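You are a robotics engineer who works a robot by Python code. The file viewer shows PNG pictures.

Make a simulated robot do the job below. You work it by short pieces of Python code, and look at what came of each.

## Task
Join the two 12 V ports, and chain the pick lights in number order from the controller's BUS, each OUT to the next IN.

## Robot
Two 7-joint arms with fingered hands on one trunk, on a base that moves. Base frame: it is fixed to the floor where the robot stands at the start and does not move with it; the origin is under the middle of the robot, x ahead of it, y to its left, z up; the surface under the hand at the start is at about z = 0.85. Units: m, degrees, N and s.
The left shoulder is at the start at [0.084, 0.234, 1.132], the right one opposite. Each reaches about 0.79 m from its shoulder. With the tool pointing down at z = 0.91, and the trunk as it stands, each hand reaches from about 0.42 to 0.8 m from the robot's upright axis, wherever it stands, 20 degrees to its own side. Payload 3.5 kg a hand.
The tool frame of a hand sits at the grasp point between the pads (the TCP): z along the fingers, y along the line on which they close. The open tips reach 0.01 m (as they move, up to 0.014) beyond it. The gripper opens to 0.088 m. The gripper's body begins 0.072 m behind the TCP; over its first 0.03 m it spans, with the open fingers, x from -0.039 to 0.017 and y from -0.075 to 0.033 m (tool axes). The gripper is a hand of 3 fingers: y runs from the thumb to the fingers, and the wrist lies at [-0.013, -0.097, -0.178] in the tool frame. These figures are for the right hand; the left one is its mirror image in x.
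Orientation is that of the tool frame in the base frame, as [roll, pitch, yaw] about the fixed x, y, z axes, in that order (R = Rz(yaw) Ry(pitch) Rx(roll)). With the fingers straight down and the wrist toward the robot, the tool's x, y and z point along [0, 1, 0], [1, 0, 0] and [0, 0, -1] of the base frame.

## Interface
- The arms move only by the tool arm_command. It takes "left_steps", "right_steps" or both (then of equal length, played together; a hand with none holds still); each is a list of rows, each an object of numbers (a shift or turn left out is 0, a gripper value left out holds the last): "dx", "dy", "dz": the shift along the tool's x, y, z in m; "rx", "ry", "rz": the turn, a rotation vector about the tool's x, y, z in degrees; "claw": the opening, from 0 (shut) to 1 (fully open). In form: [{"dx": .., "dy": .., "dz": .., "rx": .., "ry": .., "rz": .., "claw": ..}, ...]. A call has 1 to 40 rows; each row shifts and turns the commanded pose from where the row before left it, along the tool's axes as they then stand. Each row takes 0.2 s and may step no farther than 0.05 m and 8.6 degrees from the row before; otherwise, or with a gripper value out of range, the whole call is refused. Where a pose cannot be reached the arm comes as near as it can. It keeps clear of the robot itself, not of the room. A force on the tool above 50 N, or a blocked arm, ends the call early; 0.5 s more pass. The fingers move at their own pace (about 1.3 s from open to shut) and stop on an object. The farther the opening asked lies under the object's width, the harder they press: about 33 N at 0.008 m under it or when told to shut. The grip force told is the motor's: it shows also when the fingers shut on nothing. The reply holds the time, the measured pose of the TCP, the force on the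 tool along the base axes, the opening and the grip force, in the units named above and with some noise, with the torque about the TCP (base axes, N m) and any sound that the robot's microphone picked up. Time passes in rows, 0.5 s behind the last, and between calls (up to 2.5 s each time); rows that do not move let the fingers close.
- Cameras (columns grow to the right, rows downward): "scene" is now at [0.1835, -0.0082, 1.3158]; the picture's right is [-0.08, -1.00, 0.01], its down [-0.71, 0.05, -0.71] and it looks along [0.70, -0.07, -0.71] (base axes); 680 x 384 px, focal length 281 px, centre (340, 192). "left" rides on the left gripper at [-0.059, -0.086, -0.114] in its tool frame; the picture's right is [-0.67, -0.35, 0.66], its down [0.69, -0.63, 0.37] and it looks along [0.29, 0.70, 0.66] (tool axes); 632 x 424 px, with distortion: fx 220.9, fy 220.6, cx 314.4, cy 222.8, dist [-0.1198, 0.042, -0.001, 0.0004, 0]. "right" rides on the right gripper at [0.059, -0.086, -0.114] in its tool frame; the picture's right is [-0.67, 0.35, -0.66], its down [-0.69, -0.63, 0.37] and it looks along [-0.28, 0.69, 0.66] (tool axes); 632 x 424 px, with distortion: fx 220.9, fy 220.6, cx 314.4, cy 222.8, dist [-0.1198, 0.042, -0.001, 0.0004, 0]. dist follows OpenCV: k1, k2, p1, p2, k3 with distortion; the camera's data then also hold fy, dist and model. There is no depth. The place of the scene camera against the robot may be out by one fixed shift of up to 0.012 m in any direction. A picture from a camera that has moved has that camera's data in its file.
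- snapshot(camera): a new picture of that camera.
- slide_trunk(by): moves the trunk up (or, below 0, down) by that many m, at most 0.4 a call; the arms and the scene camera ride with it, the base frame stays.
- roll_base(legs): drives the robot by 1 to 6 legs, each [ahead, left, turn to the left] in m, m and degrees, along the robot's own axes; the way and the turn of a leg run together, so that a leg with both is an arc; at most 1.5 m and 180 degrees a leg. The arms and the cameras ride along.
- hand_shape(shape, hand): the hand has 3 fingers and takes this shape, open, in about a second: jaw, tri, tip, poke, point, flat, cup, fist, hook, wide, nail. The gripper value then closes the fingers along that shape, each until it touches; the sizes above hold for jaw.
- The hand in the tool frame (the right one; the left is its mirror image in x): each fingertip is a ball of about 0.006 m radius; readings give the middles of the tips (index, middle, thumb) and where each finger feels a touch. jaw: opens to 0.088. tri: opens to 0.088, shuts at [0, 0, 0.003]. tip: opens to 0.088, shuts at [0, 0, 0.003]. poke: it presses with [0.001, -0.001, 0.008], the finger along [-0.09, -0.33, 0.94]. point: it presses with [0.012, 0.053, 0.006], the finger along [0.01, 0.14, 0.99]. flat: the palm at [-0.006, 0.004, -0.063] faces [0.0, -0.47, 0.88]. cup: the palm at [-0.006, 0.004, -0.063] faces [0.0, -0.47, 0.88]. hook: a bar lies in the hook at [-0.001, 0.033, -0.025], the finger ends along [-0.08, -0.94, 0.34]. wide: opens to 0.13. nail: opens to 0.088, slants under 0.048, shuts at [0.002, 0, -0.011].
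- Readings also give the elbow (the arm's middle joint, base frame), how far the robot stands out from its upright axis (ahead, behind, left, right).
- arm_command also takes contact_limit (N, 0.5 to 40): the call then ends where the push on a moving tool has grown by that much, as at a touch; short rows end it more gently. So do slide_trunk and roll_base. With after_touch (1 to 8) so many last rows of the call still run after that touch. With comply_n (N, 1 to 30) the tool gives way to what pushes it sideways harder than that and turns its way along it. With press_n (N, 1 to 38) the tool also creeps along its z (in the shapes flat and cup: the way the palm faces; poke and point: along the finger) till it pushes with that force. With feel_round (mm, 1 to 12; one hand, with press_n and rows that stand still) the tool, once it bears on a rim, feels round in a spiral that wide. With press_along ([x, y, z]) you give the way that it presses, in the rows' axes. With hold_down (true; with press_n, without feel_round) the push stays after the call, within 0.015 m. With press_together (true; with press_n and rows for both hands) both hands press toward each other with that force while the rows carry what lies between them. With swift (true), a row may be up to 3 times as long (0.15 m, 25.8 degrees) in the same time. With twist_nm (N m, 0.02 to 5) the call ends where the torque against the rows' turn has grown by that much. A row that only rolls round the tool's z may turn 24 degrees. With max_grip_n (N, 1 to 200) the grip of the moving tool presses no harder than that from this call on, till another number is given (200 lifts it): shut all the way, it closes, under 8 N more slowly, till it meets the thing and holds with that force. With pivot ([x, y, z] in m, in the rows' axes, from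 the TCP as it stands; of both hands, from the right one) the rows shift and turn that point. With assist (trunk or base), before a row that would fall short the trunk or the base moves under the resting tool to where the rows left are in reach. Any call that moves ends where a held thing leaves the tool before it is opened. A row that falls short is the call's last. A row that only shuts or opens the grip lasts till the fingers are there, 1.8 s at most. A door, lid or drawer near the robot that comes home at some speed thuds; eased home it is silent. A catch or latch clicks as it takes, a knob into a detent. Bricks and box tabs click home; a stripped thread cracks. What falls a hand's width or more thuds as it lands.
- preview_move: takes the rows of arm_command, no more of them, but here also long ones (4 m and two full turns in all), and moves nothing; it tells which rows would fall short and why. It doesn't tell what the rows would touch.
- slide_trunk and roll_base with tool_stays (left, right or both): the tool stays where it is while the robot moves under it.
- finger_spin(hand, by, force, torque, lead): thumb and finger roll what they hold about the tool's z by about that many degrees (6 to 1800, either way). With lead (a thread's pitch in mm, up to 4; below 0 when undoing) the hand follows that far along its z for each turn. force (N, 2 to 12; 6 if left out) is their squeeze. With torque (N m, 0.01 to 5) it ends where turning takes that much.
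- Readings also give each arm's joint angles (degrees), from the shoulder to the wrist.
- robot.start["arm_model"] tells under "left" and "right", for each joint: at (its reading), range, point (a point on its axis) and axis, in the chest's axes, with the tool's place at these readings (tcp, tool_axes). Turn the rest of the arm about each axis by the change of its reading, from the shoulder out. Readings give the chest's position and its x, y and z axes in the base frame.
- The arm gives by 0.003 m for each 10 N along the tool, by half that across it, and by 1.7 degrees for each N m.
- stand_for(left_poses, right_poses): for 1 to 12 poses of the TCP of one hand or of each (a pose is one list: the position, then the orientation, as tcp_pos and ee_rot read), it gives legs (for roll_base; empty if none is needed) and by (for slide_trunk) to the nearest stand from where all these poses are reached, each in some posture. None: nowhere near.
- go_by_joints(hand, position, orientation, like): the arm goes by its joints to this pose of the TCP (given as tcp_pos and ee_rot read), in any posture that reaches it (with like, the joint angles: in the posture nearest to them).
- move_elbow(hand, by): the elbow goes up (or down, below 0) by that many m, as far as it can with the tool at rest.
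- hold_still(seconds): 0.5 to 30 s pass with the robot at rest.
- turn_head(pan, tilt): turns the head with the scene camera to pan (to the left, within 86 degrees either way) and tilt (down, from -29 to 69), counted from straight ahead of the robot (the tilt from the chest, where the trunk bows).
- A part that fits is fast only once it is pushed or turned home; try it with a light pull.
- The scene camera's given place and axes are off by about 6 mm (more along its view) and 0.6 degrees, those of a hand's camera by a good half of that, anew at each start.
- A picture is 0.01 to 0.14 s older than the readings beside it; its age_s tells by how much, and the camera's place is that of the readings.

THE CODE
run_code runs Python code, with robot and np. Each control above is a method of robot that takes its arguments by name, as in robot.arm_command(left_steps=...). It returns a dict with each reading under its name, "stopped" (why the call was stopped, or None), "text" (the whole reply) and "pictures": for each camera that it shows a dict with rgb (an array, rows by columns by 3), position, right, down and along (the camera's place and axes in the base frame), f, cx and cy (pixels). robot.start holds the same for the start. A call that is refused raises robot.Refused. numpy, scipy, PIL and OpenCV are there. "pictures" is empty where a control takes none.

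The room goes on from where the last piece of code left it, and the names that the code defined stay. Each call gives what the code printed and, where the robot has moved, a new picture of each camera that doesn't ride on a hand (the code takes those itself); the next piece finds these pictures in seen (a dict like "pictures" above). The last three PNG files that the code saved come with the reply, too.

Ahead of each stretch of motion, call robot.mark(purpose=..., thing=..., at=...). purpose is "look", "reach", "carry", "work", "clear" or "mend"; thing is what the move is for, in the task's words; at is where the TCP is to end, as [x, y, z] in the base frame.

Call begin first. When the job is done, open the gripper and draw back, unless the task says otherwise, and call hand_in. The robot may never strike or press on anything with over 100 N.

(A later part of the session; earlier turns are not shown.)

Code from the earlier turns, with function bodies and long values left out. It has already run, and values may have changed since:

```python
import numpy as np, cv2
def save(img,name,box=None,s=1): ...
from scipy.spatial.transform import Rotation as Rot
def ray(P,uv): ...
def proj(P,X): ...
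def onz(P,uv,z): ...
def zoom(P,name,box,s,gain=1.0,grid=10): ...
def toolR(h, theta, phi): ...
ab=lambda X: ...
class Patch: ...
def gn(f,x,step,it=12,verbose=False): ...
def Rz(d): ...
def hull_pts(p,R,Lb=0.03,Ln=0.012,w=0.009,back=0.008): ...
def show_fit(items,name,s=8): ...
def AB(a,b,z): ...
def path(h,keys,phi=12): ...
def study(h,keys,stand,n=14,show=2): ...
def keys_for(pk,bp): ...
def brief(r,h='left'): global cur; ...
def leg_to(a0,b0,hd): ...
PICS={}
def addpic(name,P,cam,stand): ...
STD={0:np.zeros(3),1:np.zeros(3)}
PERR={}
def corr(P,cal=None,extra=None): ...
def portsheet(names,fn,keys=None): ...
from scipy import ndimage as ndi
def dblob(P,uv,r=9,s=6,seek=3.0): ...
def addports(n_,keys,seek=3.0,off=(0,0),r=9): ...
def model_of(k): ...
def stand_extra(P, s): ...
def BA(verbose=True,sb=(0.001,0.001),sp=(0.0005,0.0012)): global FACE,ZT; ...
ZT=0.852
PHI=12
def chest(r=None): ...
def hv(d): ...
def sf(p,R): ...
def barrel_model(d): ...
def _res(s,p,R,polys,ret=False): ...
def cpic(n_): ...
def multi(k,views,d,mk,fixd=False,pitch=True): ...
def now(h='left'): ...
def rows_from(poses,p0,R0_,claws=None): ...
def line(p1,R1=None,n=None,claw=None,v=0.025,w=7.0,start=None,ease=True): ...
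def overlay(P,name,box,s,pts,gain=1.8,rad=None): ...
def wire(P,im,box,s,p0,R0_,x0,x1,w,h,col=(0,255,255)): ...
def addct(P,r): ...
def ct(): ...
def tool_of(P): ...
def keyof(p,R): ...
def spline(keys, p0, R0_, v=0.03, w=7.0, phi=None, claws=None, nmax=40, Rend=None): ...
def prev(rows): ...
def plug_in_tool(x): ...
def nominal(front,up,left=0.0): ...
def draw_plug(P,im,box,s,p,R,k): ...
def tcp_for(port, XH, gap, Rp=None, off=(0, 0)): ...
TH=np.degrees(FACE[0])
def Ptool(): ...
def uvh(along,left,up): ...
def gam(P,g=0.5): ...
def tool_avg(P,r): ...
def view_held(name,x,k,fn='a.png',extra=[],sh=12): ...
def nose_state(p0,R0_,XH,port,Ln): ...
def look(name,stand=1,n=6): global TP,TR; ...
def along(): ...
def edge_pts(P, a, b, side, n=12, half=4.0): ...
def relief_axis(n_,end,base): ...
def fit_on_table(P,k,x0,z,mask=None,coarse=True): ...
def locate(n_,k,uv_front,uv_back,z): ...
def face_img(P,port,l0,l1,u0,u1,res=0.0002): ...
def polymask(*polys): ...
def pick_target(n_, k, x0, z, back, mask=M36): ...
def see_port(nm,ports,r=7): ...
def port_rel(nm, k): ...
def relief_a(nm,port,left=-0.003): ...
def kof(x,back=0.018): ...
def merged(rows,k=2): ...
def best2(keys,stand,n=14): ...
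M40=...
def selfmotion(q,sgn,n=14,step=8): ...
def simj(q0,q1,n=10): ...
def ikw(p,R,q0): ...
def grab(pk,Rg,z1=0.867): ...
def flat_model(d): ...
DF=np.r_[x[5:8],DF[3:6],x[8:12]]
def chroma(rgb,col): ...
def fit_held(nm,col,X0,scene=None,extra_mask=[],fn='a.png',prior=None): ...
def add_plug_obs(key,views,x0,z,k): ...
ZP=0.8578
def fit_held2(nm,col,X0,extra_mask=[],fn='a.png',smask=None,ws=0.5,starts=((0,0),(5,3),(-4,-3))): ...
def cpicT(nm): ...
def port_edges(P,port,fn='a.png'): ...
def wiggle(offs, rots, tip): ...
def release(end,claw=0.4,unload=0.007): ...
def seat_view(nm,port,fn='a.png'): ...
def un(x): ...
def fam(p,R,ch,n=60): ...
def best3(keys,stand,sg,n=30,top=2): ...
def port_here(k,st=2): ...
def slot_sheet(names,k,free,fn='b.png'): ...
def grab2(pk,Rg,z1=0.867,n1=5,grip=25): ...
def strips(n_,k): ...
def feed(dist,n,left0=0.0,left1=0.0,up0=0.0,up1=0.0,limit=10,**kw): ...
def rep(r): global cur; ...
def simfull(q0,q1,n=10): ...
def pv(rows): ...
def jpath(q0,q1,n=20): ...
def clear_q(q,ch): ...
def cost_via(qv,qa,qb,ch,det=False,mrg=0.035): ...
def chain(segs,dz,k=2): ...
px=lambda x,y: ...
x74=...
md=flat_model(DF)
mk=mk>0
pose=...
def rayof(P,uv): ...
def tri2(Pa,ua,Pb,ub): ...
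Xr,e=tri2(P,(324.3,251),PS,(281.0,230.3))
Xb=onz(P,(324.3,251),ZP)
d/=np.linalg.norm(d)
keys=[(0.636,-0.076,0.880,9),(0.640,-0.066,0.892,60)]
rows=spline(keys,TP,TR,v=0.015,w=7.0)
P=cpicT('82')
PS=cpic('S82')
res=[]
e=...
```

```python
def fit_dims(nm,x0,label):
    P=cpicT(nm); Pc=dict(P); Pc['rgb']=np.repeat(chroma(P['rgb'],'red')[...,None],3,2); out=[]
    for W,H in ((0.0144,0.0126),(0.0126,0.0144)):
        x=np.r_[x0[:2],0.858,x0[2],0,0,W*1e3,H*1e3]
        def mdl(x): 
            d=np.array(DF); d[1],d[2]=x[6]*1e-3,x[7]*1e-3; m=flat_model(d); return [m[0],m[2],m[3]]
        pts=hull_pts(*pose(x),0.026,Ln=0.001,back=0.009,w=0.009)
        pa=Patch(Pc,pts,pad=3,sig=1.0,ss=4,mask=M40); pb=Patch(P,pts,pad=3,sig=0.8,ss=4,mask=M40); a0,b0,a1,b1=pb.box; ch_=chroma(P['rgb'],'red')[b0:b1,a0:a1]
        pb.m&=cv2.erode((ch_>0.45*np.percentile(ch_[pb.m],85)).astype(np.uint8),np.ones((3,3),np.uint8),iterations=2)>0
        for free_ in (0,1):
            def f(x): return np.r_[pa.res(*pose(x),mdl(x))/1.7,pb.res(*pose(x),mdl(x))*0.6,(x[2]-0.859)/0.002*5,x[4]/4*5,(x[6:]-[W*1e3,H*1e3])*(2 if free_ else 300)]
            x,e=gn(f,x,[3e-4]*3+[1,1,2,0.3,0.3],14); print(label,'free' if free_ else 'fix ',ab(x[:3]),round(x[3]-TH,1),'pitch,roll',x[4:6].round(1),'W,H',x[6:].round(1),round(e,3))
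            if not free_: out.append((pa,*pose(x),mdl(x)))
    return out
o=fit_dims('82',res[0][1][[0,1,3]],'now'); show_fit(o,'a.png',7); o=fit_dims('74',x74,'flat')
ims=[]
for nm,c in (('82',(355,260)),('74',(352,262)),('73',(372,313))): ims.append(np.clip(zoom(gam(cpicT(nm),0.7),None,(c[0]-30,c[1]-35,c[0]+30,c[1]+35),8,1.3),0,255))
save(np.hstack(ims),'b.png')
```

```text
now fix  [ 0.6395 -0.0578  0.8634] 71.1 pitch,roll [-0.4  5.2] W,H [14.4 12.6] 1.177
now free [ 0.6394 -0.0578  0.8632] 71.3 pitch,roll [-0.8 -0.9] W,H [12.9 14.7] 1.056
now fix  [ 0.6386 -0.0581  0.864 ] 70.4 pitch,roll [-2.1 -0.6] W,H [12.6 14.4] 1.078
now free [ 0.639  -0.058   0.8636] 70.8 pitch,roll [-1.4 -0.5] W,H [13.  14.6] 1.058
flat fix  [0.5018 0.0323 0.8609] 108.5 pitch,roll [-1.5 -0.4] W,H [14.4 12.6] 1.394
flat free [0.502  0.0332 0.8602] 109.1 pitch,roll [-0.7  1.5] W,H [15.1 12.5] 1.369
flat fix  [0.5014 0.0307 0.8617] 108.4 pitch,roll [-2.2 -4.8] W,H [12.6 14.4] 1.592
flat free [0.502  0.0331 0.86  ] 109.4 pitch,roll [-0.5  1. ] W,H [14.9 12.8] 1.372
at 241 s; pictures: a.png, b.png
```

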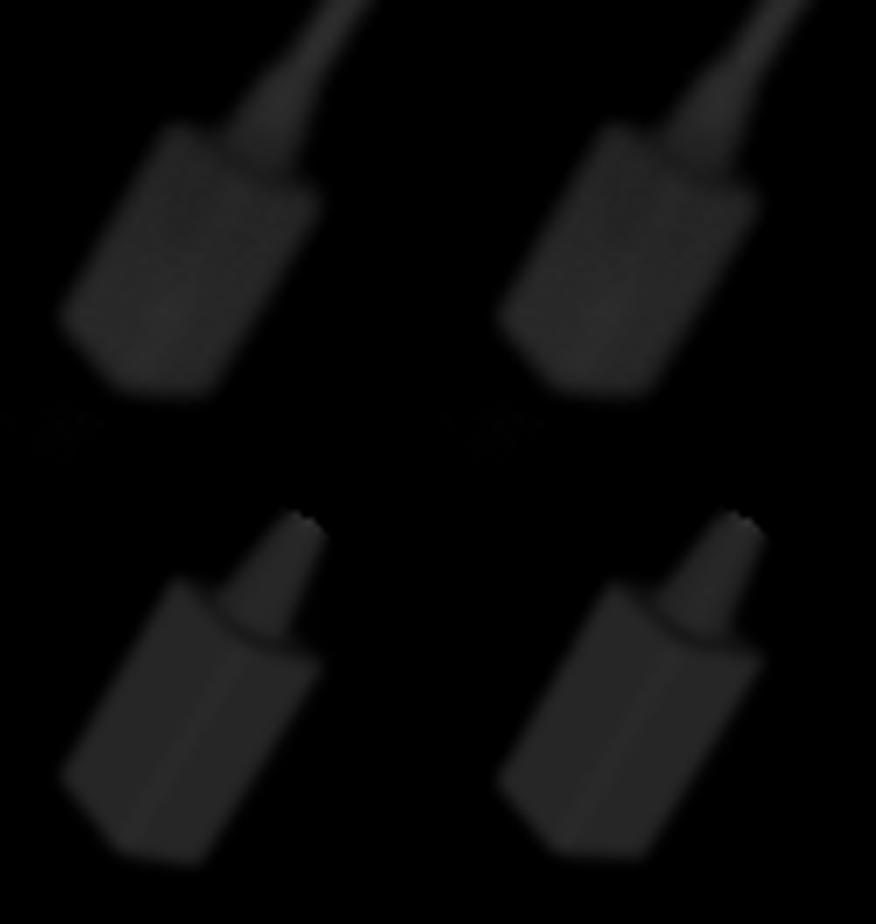

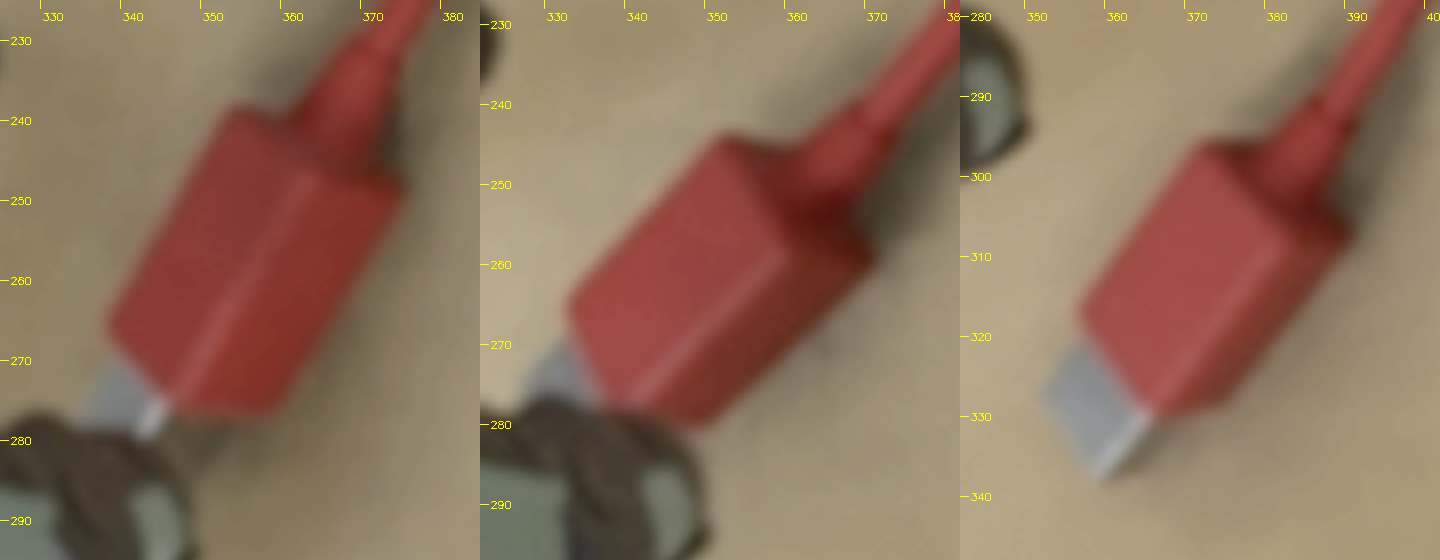

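```python
PS=cpic('S81'); PL=cpicT('81'); pxs=lambda x,y:np.array([250+(x+0.5)/8-0.5,170+(y+0.5)/8-0.5])
poly=np.array([pxs(*u) for u in ((265,492),(320,522),(380,544),(450,550),(520,544),(580,516),(650,474),(710,420),(755,374),(785,352),(795,375),(795,430),(803,480),(822,514),(860,527),(930,521),(1010,512),(1080,474),(1150,435),(1210,405),(1260,345),(1290,280),(1298,225))])
chL=ndi.gaussian_filter(chroma(PL['rgb'],'red').astype(float),1.0); zs=np.arange(0.850,0.95,0.0005)
from scipy.signal import find_peaks
for u in poly:
    X=np.array([onz(PS,u,z) for z in zs]); uv=proj(PL,X); v=ndi.map_coordinates(chL,[uv[:,1],uv[:,0]],order=1); pk_,_=find_peaks(v,height=6)
    print(u.round(1),[(ab(X[i]).round(3).tolist(),int(v[i])) for i in pk_])
```

```text
[282.7 231.1] [([0.637, -0.082, 0.856], 28), ([0.631, -0.085, 0.862], 32), ([0.582, -0.112, 0.917], 29)]
[289.6 234.8] [([0.62, -0.108, 0.862], 27), ([0.589, -0.124, 0.897], 28)]
[297.1 237.6] [([0.612, -0.131, 0.861], 23), ([0.61, -0.132, 0.863], 23), ([0.609, -0.133, 0.865], 24), ([0.607, -0.133, 0.867], 25), ([0.605, -0.134, 0.869], 26), ([0.598, -0.138, 0.878], 8)]
[305.8 238.3] [([0.612, -0.155, 0.861], 29), ([0.61, -0.156, 0.863], 30), ([0.608, -0.157, 0.865], 30), ([0.607, -0.158, 0.867], 29)]
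[314.6 237.6] [([0.606, -0.182, 0.874], 28)]
[322.1 234.1] [([0.609, -0.203, 0.885], 30)]
[330.8 228.8] [([0.639, -0.22, 0.874], 14), ([0.619, -0.225, 0.896], 25), ([0.608, -0.228, 0.908], 13)]
[338.3 222.1] [([0.663, -0.237, 0.878], 18), ([0.635, -0.243, 0.906], 22), ([0.625, -0.245, 0.916], 11)]
[343.9 216.3] [([0.675, -0.251, 0.888], 14), ([0.653, -0.256, 0.91], 19), ([0.642, -0.258, 0.921], 10)]
[347.7 213.6] [([0.676, -0.262, 0.898], 17), ([0.675, -0.262, 0.9], 17), ([0.672, -0.262, 0.902], 16), ([0.67, -0.263, 0.904], 15), ([0.652, -0.266, 0.922], 12)]
[348.9 216.4] [([0.682, -0.264, 0.883], 15), ([0.656, -0.268, 0.908], 19), ([0.645, -0.27, 0.918], 10)]
[348.9 223.3] [([0.674, -0.264, 0.864], 16), ([0.641, -0.27, 0.898], 24), ([0.63, -0.272, 0.909], 11)]
[349.9 229.6] [([0.658, -0.268, 0.856], 15), ([0.633, -0.272, 0.882], 26), ([0.62, -0.275, 0.896], 13)]
[352.3 233.8] [([0.644, -0.276, 0.854], 15), ([0.632, -0.278, 0.868], 31), ([0.624, -0.28, 0.876], 19)]
[357.1 235.4] [([0.636, -0.29, 0.859], 29)]
[365.8 234.7] [([0.642, -0.313, 0.857], 31), ([0.634, -0.314, 0.866], 19), ([0.633, -0.314, 0.867], 19)]
[375.8 233.6] [([0.651, -0.339, 0.854], 28), ([0.634, -0.34, 0.872], 17)]
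[384.6 228.8] [([0.664, -0.362, 0.862], 25), ([0.646, -0.362, 0.88], 12)]
[393.3 223.9] [([0.678, -0.385, 0.867], 24), ([0.661, -0.384, 0.885], 12)]
[400.8 220.2] [([0.691, -0.404, 0.87], 22), ([0.674, -0.403, 0.888], 12)]
[407.1 212.7] [([0.716, -0.421, 0.876], 19), ([0.696, -0.419, 0.894], 10)]
[410.8 204.6] [([0.723, -0.43, 0.9], 12)]
[411.8 197.7] [([0.75, -0.434, 0.902], 19)]
at 241 s; pictures: none, as the robot has not moved
```

```python
from scipy.interpolate import splprep,splev
C=np.array([(0.640,-0.058,0.861),(0.631,-0.085,0.862),(0.62,-0.108,0.862),(0.609,-0.133,0.865),(0.607,-0.157,0.867),(0.606,-0.182,0.874),(0.609,-0.203,0.885),(0.619,-0.225,0.896),(0.635,-0.243,0.906),(0.653,-0.256,0.910),(0.672,-0.262,0.902),(0.682,-0.264,0.883),(0.674,-0.264,0.864),(0.658,-0.268,0.856),(0.644,-0.276,0.854),(0.636,-0.29,0.857),(0.641,-0.313,0.858),(0.650,-0.339,0.859),(0.664,-0.362,0.862),(0.678,-0.385,0.867),(0.691,-0.404,0.872),(0.710,-0.421,0.884),(0.73,-0.432,0.899),(0.75,-0.434,0.904),(0.78,-0.434,0.904)])
tck,u=splprep(C[::-1].T,s=2e-5); T=np.array(splev(np.linspace(0,1,800),tck,der=1)).T; T/=np.linalg.norm(T,axis=1)[:,None]
n=np.array([0,0,1.]); n-=T[0]*(n@T[0])
for t0,t1 in zip(T[:-1],T[1:]): n=Rot.from_rotvec(np.cross(t0,t1)).apply(n)
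lf=np.cross([0,0,1.],T[-1]); print('nose dir',T[-1].round(2),'twist-free up side: up %.2f, plug-left %.2f -> %.0f deg to the left'%(n[2],n@lf,np.degrees(np.arctan2(n@lf,n[2]))))
```

```text
nose dir [ 0.15  0.99 -0.02] twist-free up side: up -0.90, plug-left -0.39 -> -156 deg to the left
at 241 s; pictures: none, as the robot has not moved
```

```python
addports('S82',['2IN','2OUT','3IN','3OUT']); see_port('82',['2IN','2OUT']); D=BA(0,sb=(0.002,0.005),sp=(0.0006,0.0012)); print(STD[2]*1000,(PERR['L82']*1000).round(1))
def fit_lying(nm,x0,W,H,col='red',zc=None,ws=0.6):
    P=cpicT(nm); PS=cpic('S'+nm); d=np.array(DF); d[1],d[2]=W,H; m=flat_model(d); m=[m[0],m[2],m[3]]; zc=ZT+H/2 if zc is None else zc
    Pc=dict(P); Pc['rgb']=np.repeat(chroma(P['rgb'],col)[...,None],3,2); Sc=dict(PS); Sc['rgb']=np.repeat(chroma(PS['rgb'],col)[...,None],3,2)
    x=np.r_[x0[:2],zc,x0[2],0,0]; off=np.r_[STD[2][:2],0]
    for _ in range(2):
        pts=hull_pts(*pose(x),0.026,Ln=0.001,back=0.009,w=0.009)
        pa=Patch(Pc,pts,pad=3,sig=1.0,ss=4,mask=M40); ps=Patch(Sc,pts+off,pad=2,sig=0.7,ss=6)
        def f(x): p_,R_=pose(x); return np.r_[pa.res(p_,R_,m)/1.7,ps.res(p_+off,R_,m)/1.7*ws,(x[2]-zc)/0.0005*8,x[4]/2*8,x[5]/2*8]
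        x,e=gn(f,x,[3e-4]*3+[1,1,2],12)
    print(ab(x[:3]),round(x[3]-TH,1),x[4:].round(1),round(e,3)); show_fit([(pa,*pose(x),m),(ps,pose(x)[0]+off,pose(x)[1],m)],'a.png',8); return x
xs=fit_lying('82',res[0][1][[0,1,3]],0.0129,0.0147,zc=ZT+0.0072); print(ZT)
```

```text
2IN [266.11 141.24] [266.29 141.83]
2OUT [284.95  80.45] [285.24  81.03]
[ 1.40182903 -1.15952041 -0.02765381] [-0.   0.2  0.   0.  -0.   0.2]
[ 0.642  -0.0573  0.8602] 71.0 [-1.2 -0.2] 0.841
0.8519042376165998
at 241 s; pictures: a.png
```

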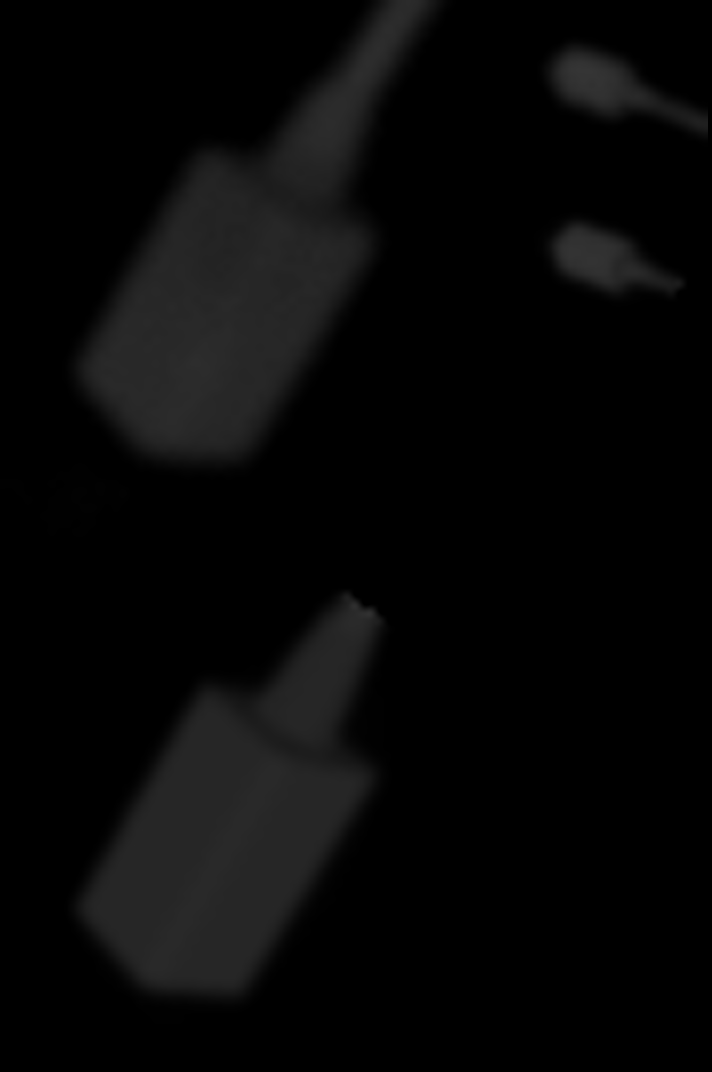

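```python
hdw=xs[3]; fw=hv(hdw); rt=hv(hdw-90); Rg=toolR('left',hdw,PHI); TH_T=np.array([0.0004,-0.0241,0.0025])
cen=np.r_[xs[:2],ZT]-0.0145*fw; piv=cen+0.0063*rt
def tcp_ball(x,z): return piv+x*rt+[0,0,z]-Rg@TH_T
p1=tcp_ball(-0.0186-0.003,0.0095); print(keyof(p1,Rg))
rows=line(p1+[0,0,0.012],Rg,n=3,start=(TP,TR),ease=False)+line(p1,Rg,n=4,start=(p1+[0,0,0.012],Rg),ease=False)
if pv(rows):
    robot.mark(purpose='mend',thing='tip the red plug back onto its broad side',at=[float(v) for v in tcp_ball(0.008,0.0205)])
    r=robot.arm_command(left_steps=rows,contact_limit=2.5); rep(r); print(r['left_joint angles'])
    look('83',stand=2,n=8); b_=TP+TR@TH_T-piv; print('ball x,along,z',round(b_@rt*1e3,1),round(b_@fw*1e3,1),round(b_[2]*1e3,1))
    P=cpicT('83'); save(np.clip(zoom(gam(P,0.7),None,(295,220,375,310),8,1.3),0,255),'b.png'); save(gam(PICS['S83'],0.7)['rgb'],'c.png',box=(240,195,320,255),s=12)
```

```text
[ 0.64531341 -0.07469468  0.86376644 71.04106615]
7 every row is in reach
243.5 stopped: None | tcp [ 0.6455 -0.0737  0.864  71.4935] | F n,t,z 0.1 0.4 -0.7 | open 0.0345 0.1 
  tips [[-0.0049, 0.0227, 0.0034], [0.0087, 0.0231, 0.0026], [0.0004, -0.0241, 0.0025]] 
  touch None []
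[38.3, 115.7, -101.7, 107.4, 159.8, 24.6, -56.3]
tool [0.6458 0.0677 0.8641] [179.86 -12.26  83.96] panel [ 0.6451 -0.0737  0.8641 71.458 ]
ball x,along,z -22.1 0.7 9.8
at 244 s; pictures: scene, b.png, c.png
```

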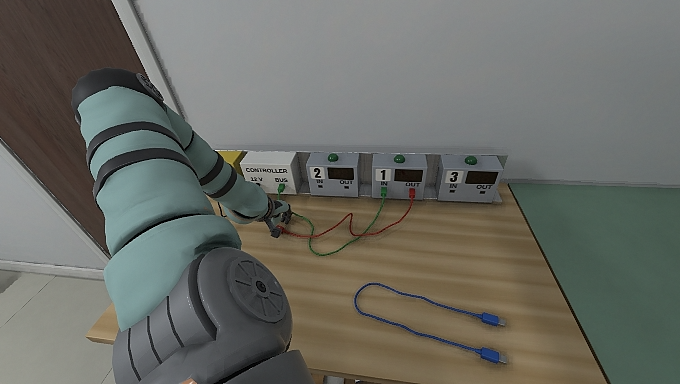

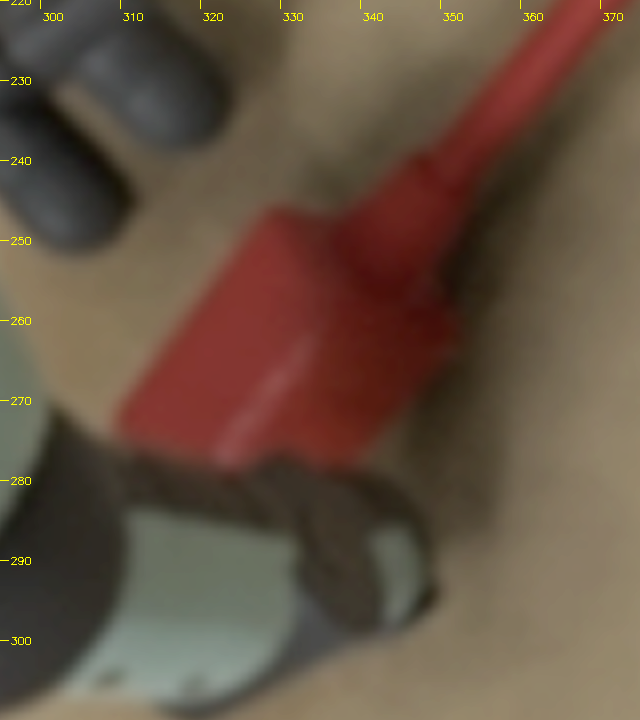

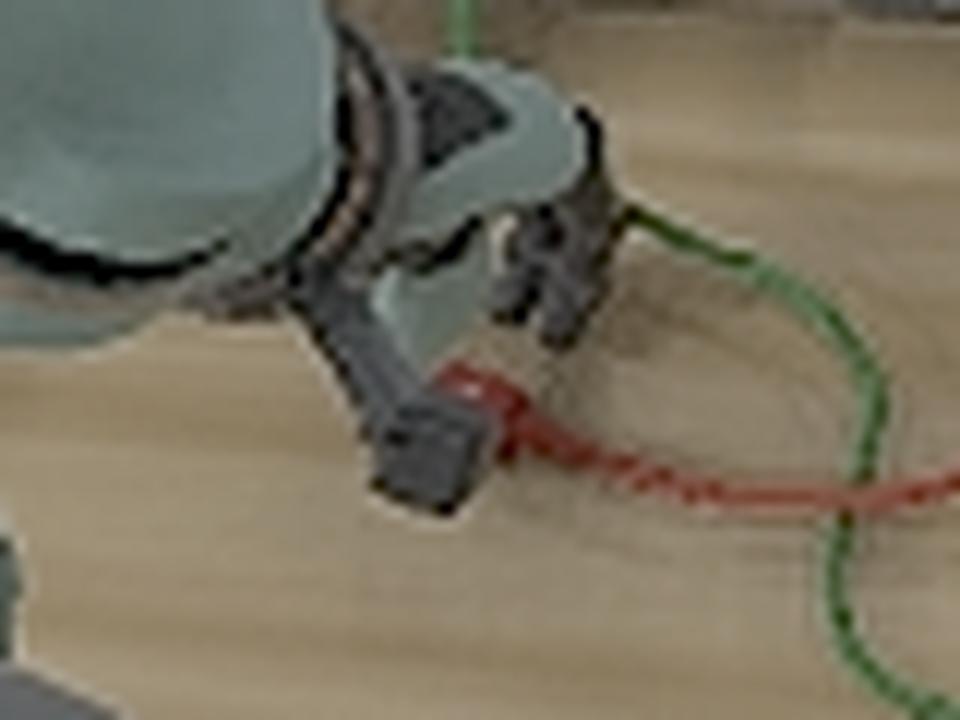

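```python
xs2=fit_lying('83',xs[[0,1,3]],0.0129,0.0147,zc=ZT+0.0072,ws=0.0); print('shift across',round((xs2[:3]-xs[:3])@rt*1e3,1))
cen=np.r_[xs2[:2],ZT]-0.0145*fw; piv=cen+0.0063*rt
pts=[(-0.0190,0.0095)]
for th in np.arange(8,81,8):
    h=0.0095+0.0015*th/80; c,s=np.cos(np.radians(th)),np.sin(np.radians(th)); pts.append((-0.0183*c+h*s,0.0183*s+h*c))
ps=[(piv+x*rt+[0,0,z]-TR@TH_T,TR) for x,z in pts]
ps+=[(ps[-1][0]+[0,0,0.004*i]-0.003*i*rt,TR) for i in (1,2,3)]
rows=rows_from(ps,TP,TR)
if pv(rows):
    r=robot.arm_command(left_steps=rows,contact_limit=6); rep(r); print(r['left_joint angles'])
    look('84',stand=2,n=8)
    P=cpicT('84'); save(np.clip(zoom(gam(P,0.7),None,(300,220,400,330),7,1.3),0,255),'b.png'); save(gam(PICS['S84'],0.7)['rgb'],'c.png',box=(230,170,430,270),s=7)
```

```text
[ 0.6445 -0.058   0.8596] 69.9 [-1.3 -0.9] 0.912
shift across 2.6
14 every row is in reach
246.7 stopped: None | tcp [ 0.6699 -0.084   0.8856 71.4935] | F n,t,z -0.7 -0.2 -0.7 | open 0.0352 0.0 
  tips [[-0.0049, 0.0227, 0.0034], [0.0087, 0.0231, 0.0026], [-0.0001, -0.025, 0.0034]] 
  touch None []
[-24.3, 121.0, -41.6, 103.7, 155.5, 21.4, -37.7]
tool [0.6718 0.0636 0.8853] [179.81 -12.22  83.97] panel [ 0.6696 -0.0833  0.8853 71.4591]
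at 247 s; pictures: scene, a.png, b.png, c.png
```

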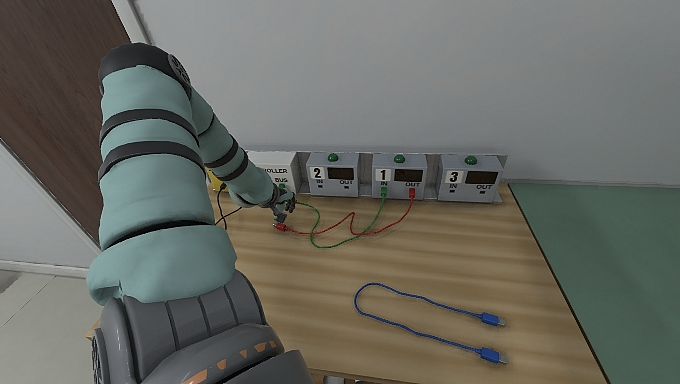

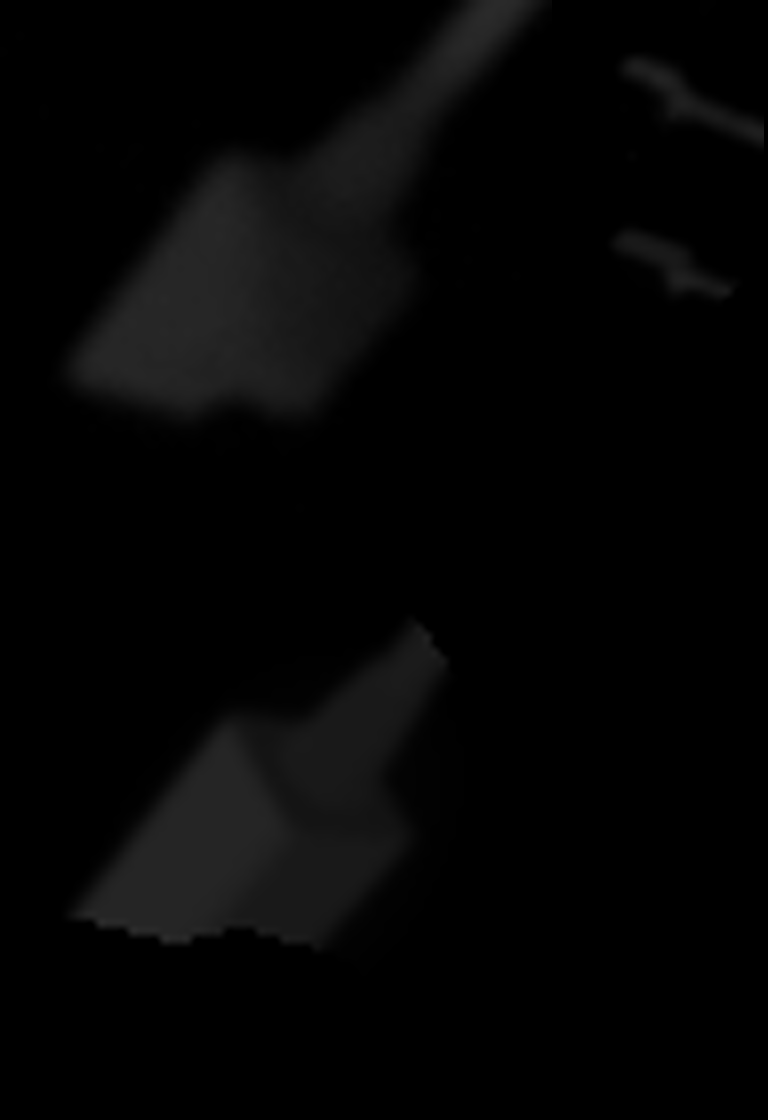

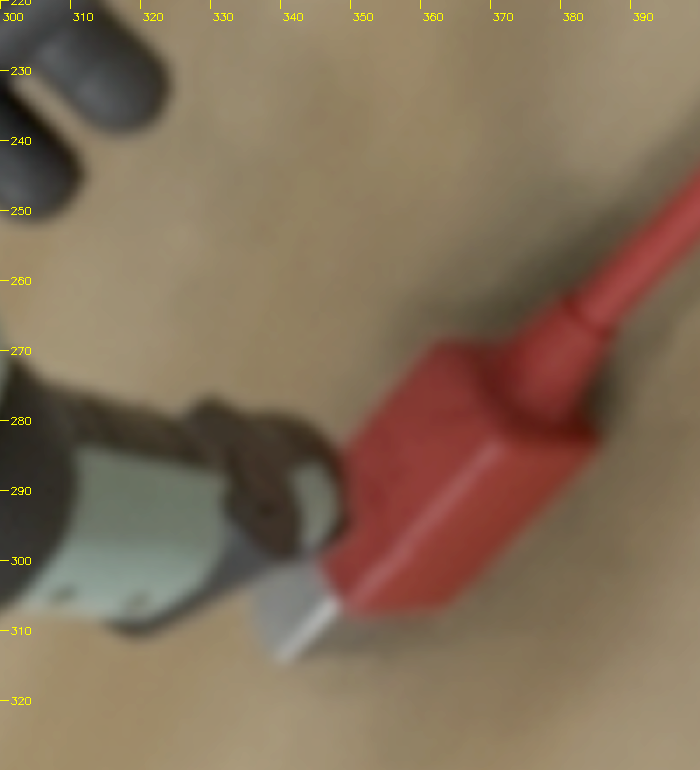

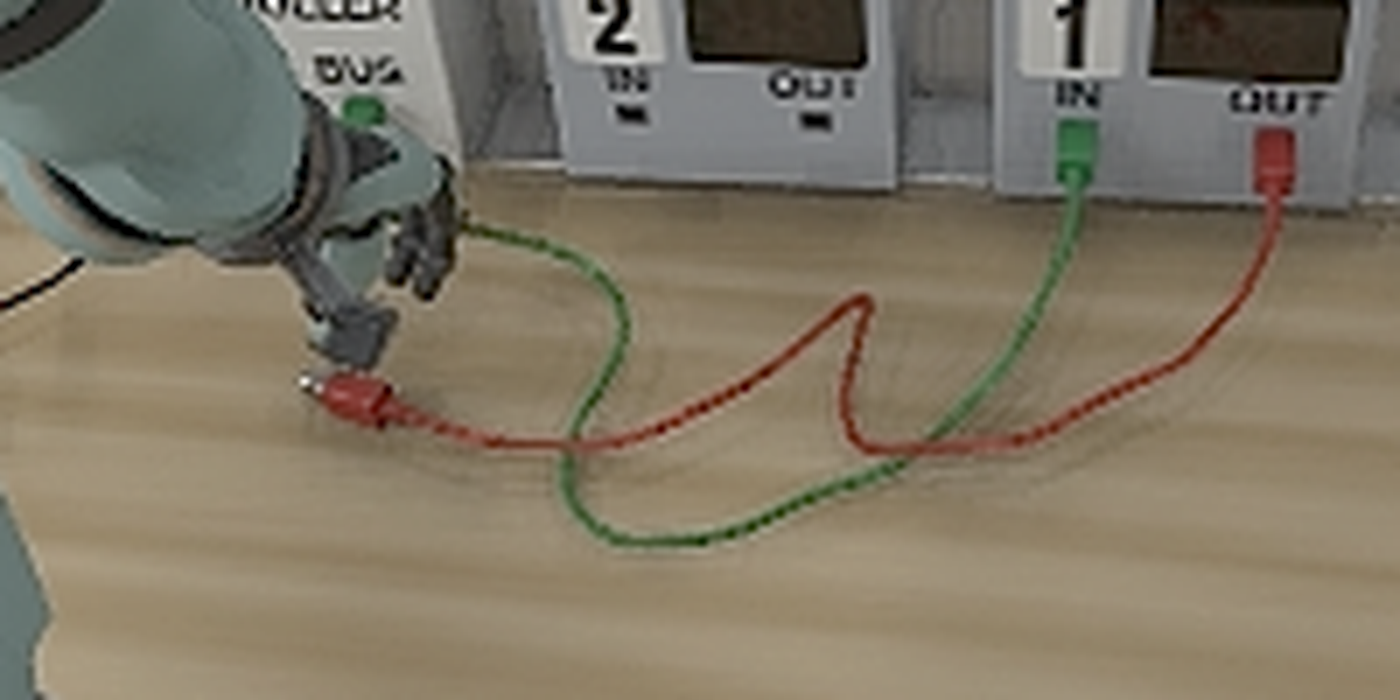

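```python
P=cpicT('84'); f=onz(P,(353,300),0.859); b=onz(P,(373.5,276),0.859); x0=np.r_[f[:2],np.degrees(np.arctan2(*(f-b)[1::-1]))]
o=fit_dims('84',x0,'now'); show_fit(o,'a.png',7)
xs3=fit_lying('84',x0,0.0129,0.0147,zc=ZT+0.0072); print('moved',round((xs3[:3]-xs2[:3])@rt*1e3,1),round((xs3[:3]-xs2[:3])@fw*1e3,1))
```

```text
now fix  [ 0.6519 -0.0625  0.8592] 71.5 pitch,roll [-2.9  7.7] W,H [14.4 12.6] 1.393
now free [ 0.6525 -0.0615  0.8581] 72.7 pitch,roll [-1.3  0.1] W,H [13.1 15.8] 1.237
now fix  [ 0.6498 -0.0634  0.8616] 72.0 pitch,roll [-3.1  2. ] W,H [12.6 14.4] 1.246
now free [ 0.6501 -0.0634  0.8612] 71.7 pitch,roll [-3.4  1.2] W,H [12.7 14.8] 1.239
[ 0.6515 -0.0619  0.8594] 73.3 [-0.2  0.5] 0.876
moved 7.9 -1.4
at 247 s; pictures: a.png
```

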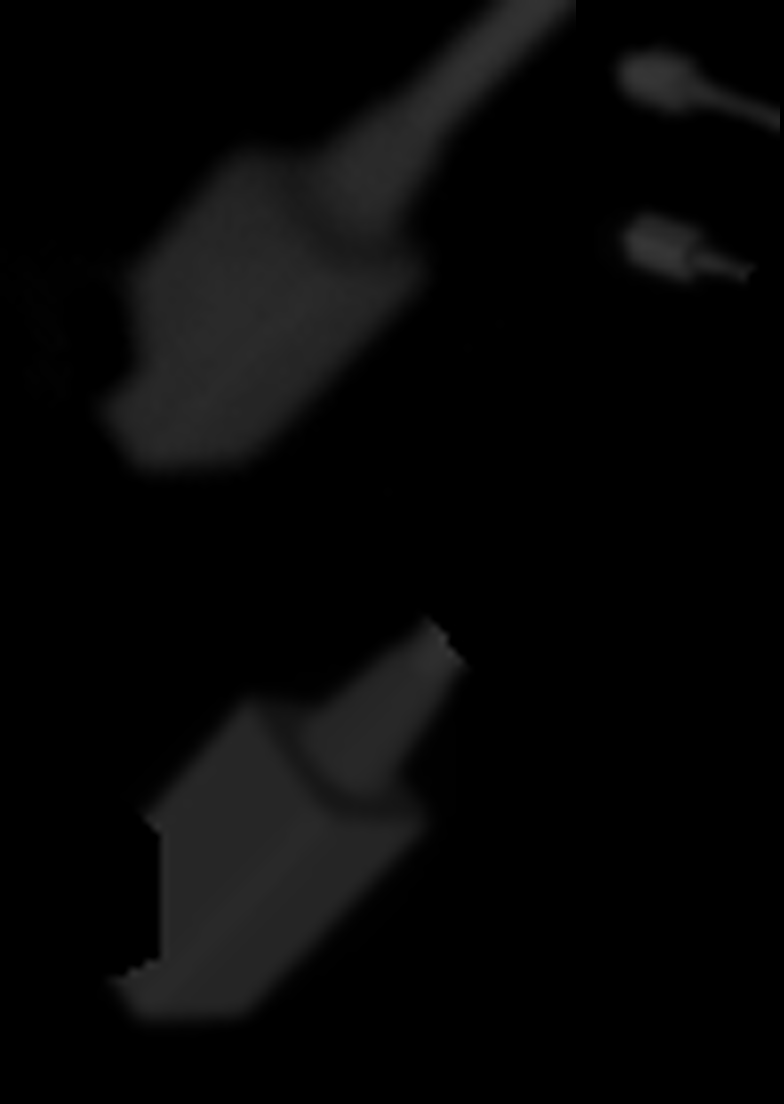

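```python
fw=hv(xs3[3]); lf=hv(xs3[3]+90); cen=np.r_[xs3[:2],ZT]-0.0135*fw; piv=cen+0.0063*lf
TH_T=np.array([0.0001,-0.0245,0.0028])
def tb(x,z): return piv+x*lf+[0,0,z]-TR@TH_T
b_=TP+TR@TH_T-piv; print('ball now',round(b_@lf*1e3,1),round(b_@fw*1e3,1),round(b_[2]*1e3,1))
pa_=tb(-0.003,0.0245); pb_=tb(-0.003,0.0175)
rows=line(pa_,TR,n=2,start=(TP,TR),ease=False)+line(pb_,TR,n=7,start=(pa_,TR),ease=False)
if pv(rows):
    r=robot.arm_command(left_steps=rows,contact_limit=1.5); rep(r); print(r['left_joint angles'])
    look('85',stand=2,n=8); b_=TP+TR@TH_T-piv; print('ball x,along,z',round(b_@lf*1e3,1),round(b_@fw*1e3,1),round(b_[2]*1e3,1))
    P=cpicT('85'); save(np.clip(zoom(gam(P,0.7),None,(300,220,400,330),7,1.3),0,255),'b.png'); save(gam(PICS['S85'],0.7)['rgb'],'c.png',box=(240,195,320,255),s=12)
```

```text
ball now -5.3 -0.4 30.6
9 every row is in reach
249.3 stopped: stopped in row 9 (left hand): the force on the tool changed by as much as was asked; the commanded pose now lies on the row's line, as far along as the tool got | tcp [ 0.667  -0.081   0.8741 71.4935] | F n,t,z -0.4 1.5 1.8 | open 0.0359 0.0 
  tips [[-0.0049, 0.0227, 0.0034], [0.0087, 0.0231, 0.0026], [0.0002, -0.0253, 0.0017]] 
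  touch [None, None, [0.0005, -0.0254, 0.0088]] []
[-26.4, 118.6, -39.2, 102.8, 157.0, 22.2, -41.3]
tool [0.6683 0.0645 0.8748] [179.88 -12.27  83.95] panel [ 0.6664 -0.0817  0.8748 71.442 ]
ball x,along,z -1.8 0.2 20.1
at 249 s; pictures: scene, b.png, c.png
```

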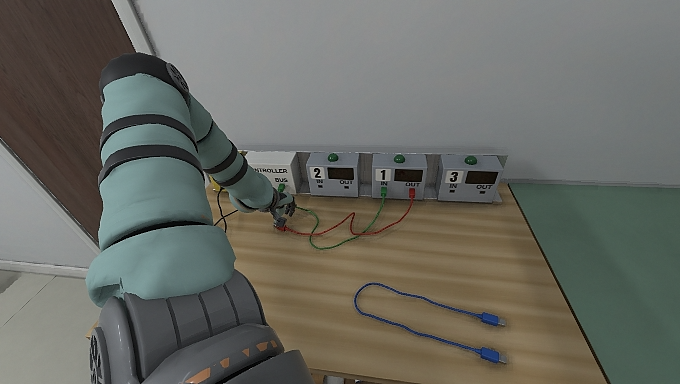

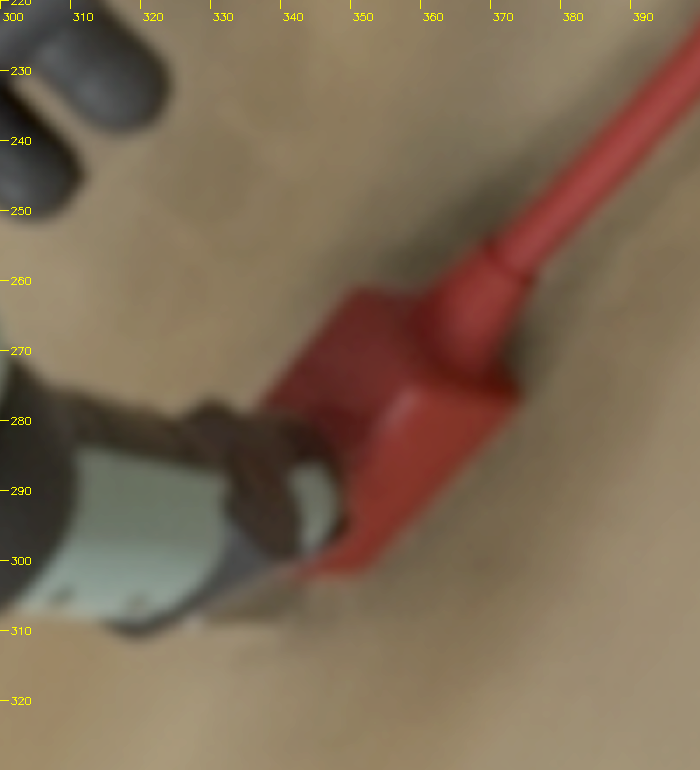

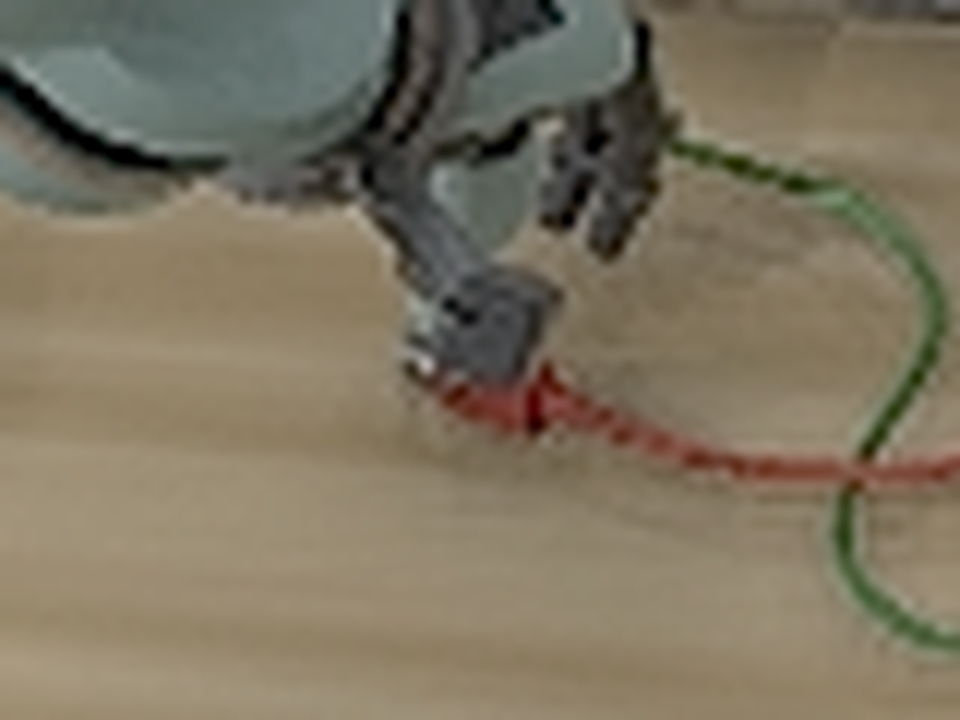

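```python
path_=[(0.0000,0.0204),(0.0025,0.0205),(0.005,0.0203),(0.0075,0.0197),(0.010,0.0189),(0.0125,0.0179),(0.015,0.0165),(0.0175,0.0150)]
rows=rows_from([(tb(x,z),TR) for x,z in path_],TP,TR)
r=robot.arm_command(left_steps=rows,press_n=2,press_along=[float(v) for v in TR.T@np.array([0,0,-1.])]); rep(r); print(r['left_joint angles'])
look('86',stand=2,n=8); b_=TP+TR@TH_T-piv; print('ball x,along,z',round(b_@lf*1e3,1),round(b_@fw*1e3,1),round(b_[2]*1e3,1))
P=cpicT('86'); save(np.clip(zoom(gam(P,0.7),None,(295,220,395,330),7,1.3),0,255),'b.png'); save(gam(PICS['S86'],0.7)['rgb'],'c.png',box=(240,195,320,255),s=12)
```

```text
251.2 stopped: None | tcp [ 0.6468 -0.0758  0.8683 71.4935] | F n,t,z -0.1 0.0 1.0 | open 0.0351 0.0 
  tips [[-0.0049, 0.0227, 0.0034], [0.0087, 0.0231, 0.0026], [-0.0001, -0.0247, 0.0038]] 
  touch None []
[-25.2, 119.1, -43.2, 106.2, 151.1, 26.5, -37.7]
tool [0.6477 0.0661 0.8683] [179.88 -12.23  83.99] panel [ 0.6466 -0.0757  0.8683 71.4856]
ball x,along,z 18.9 0.3 13.6
at 251 s; pictures: scene, b.png, c.png
```

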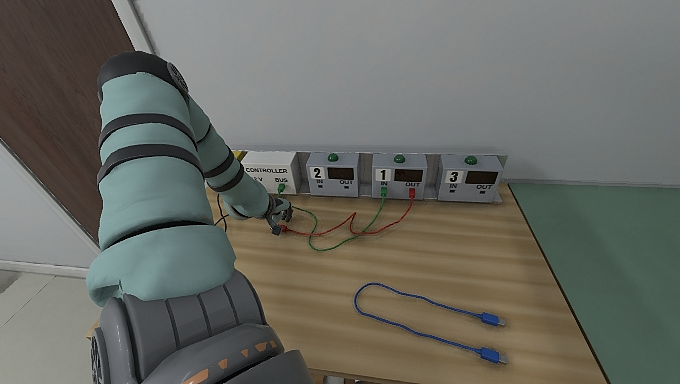

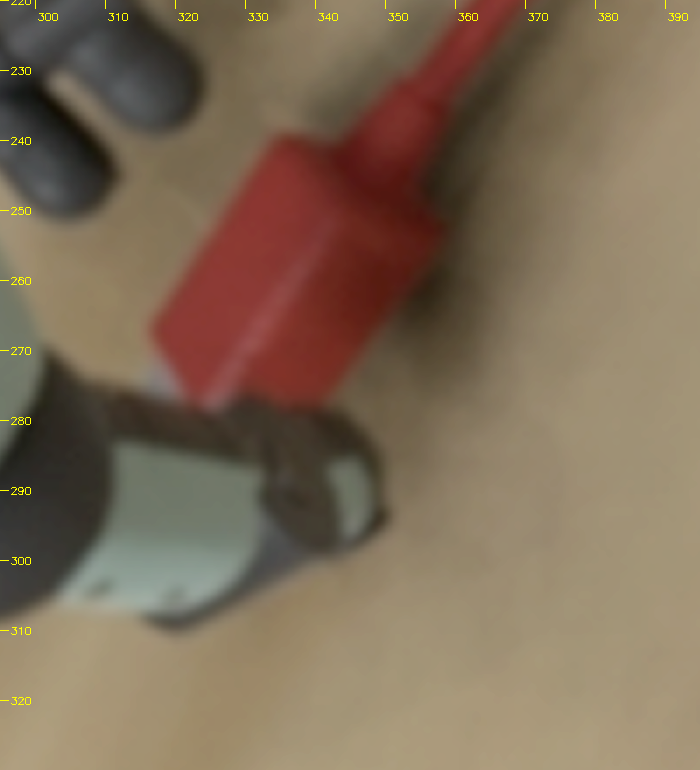

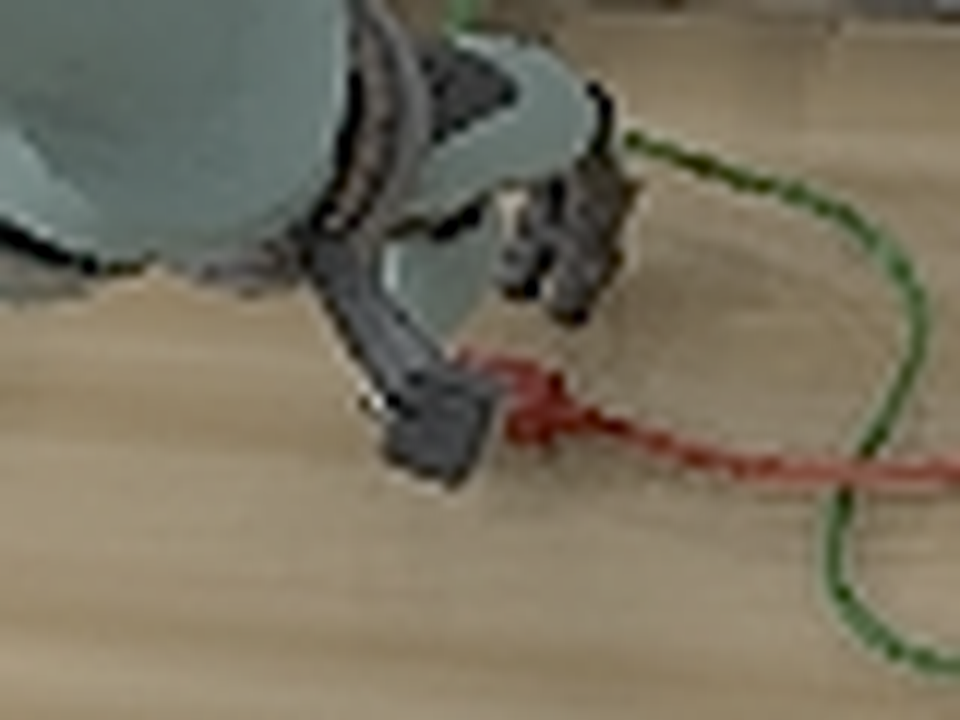

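```python
P=cpicT('86'); f=onz(P,(326,273),0.859); b=onz(P,(345.5,247),0.859); x0=np.r_[f[:2],np.degrees(np.arctan2(*(f-b)[1::-1]))]
o=fit_dims('86',x0,'now'); show_fit(o,'b.png',7)
xs4=fit_lying('86',x0,0.0129,0.0147,zc=ZT+0.0072,ws=0); print('moved left',round((xs4[:3]-xs3[:3])@lf*1e3,1),round((xs4[:3]-xs3[:3])@fw*1e3,1))
save(gam(PICS['S86'],0.7)['rgb'],'c.png',box=(230,170,430,270),s=7)
```

```text
now fix  [ 0.642 -0.066  0.863] 71.9 pitch,roll [-5.8 -4.4] W,H [14.4 12.6] 1.597
now free [ 0.642 -0.066  0.863] 71.9 pitch,roll [-5.8 -4.4] W,H [14.4 12.6] 1.597
now fix  [ 0.6422 -0.0664  0.8628] 72.1 pitch,roll [-5.3 -1.8] W,H [12.6 14.4] 1.634
now free [ 0.6438 -0.065   0.8612] 73.5 pitch,roll [-4.   3.6] W,H [14.2 13.6] 1.603
[ 0.645  -0.0648  0.86  ] 75.4 [-1.2 -1.3] 1.04
moved left 5.4 -4.7
at 251 s; pictures: b.png, a.png, c.png
```

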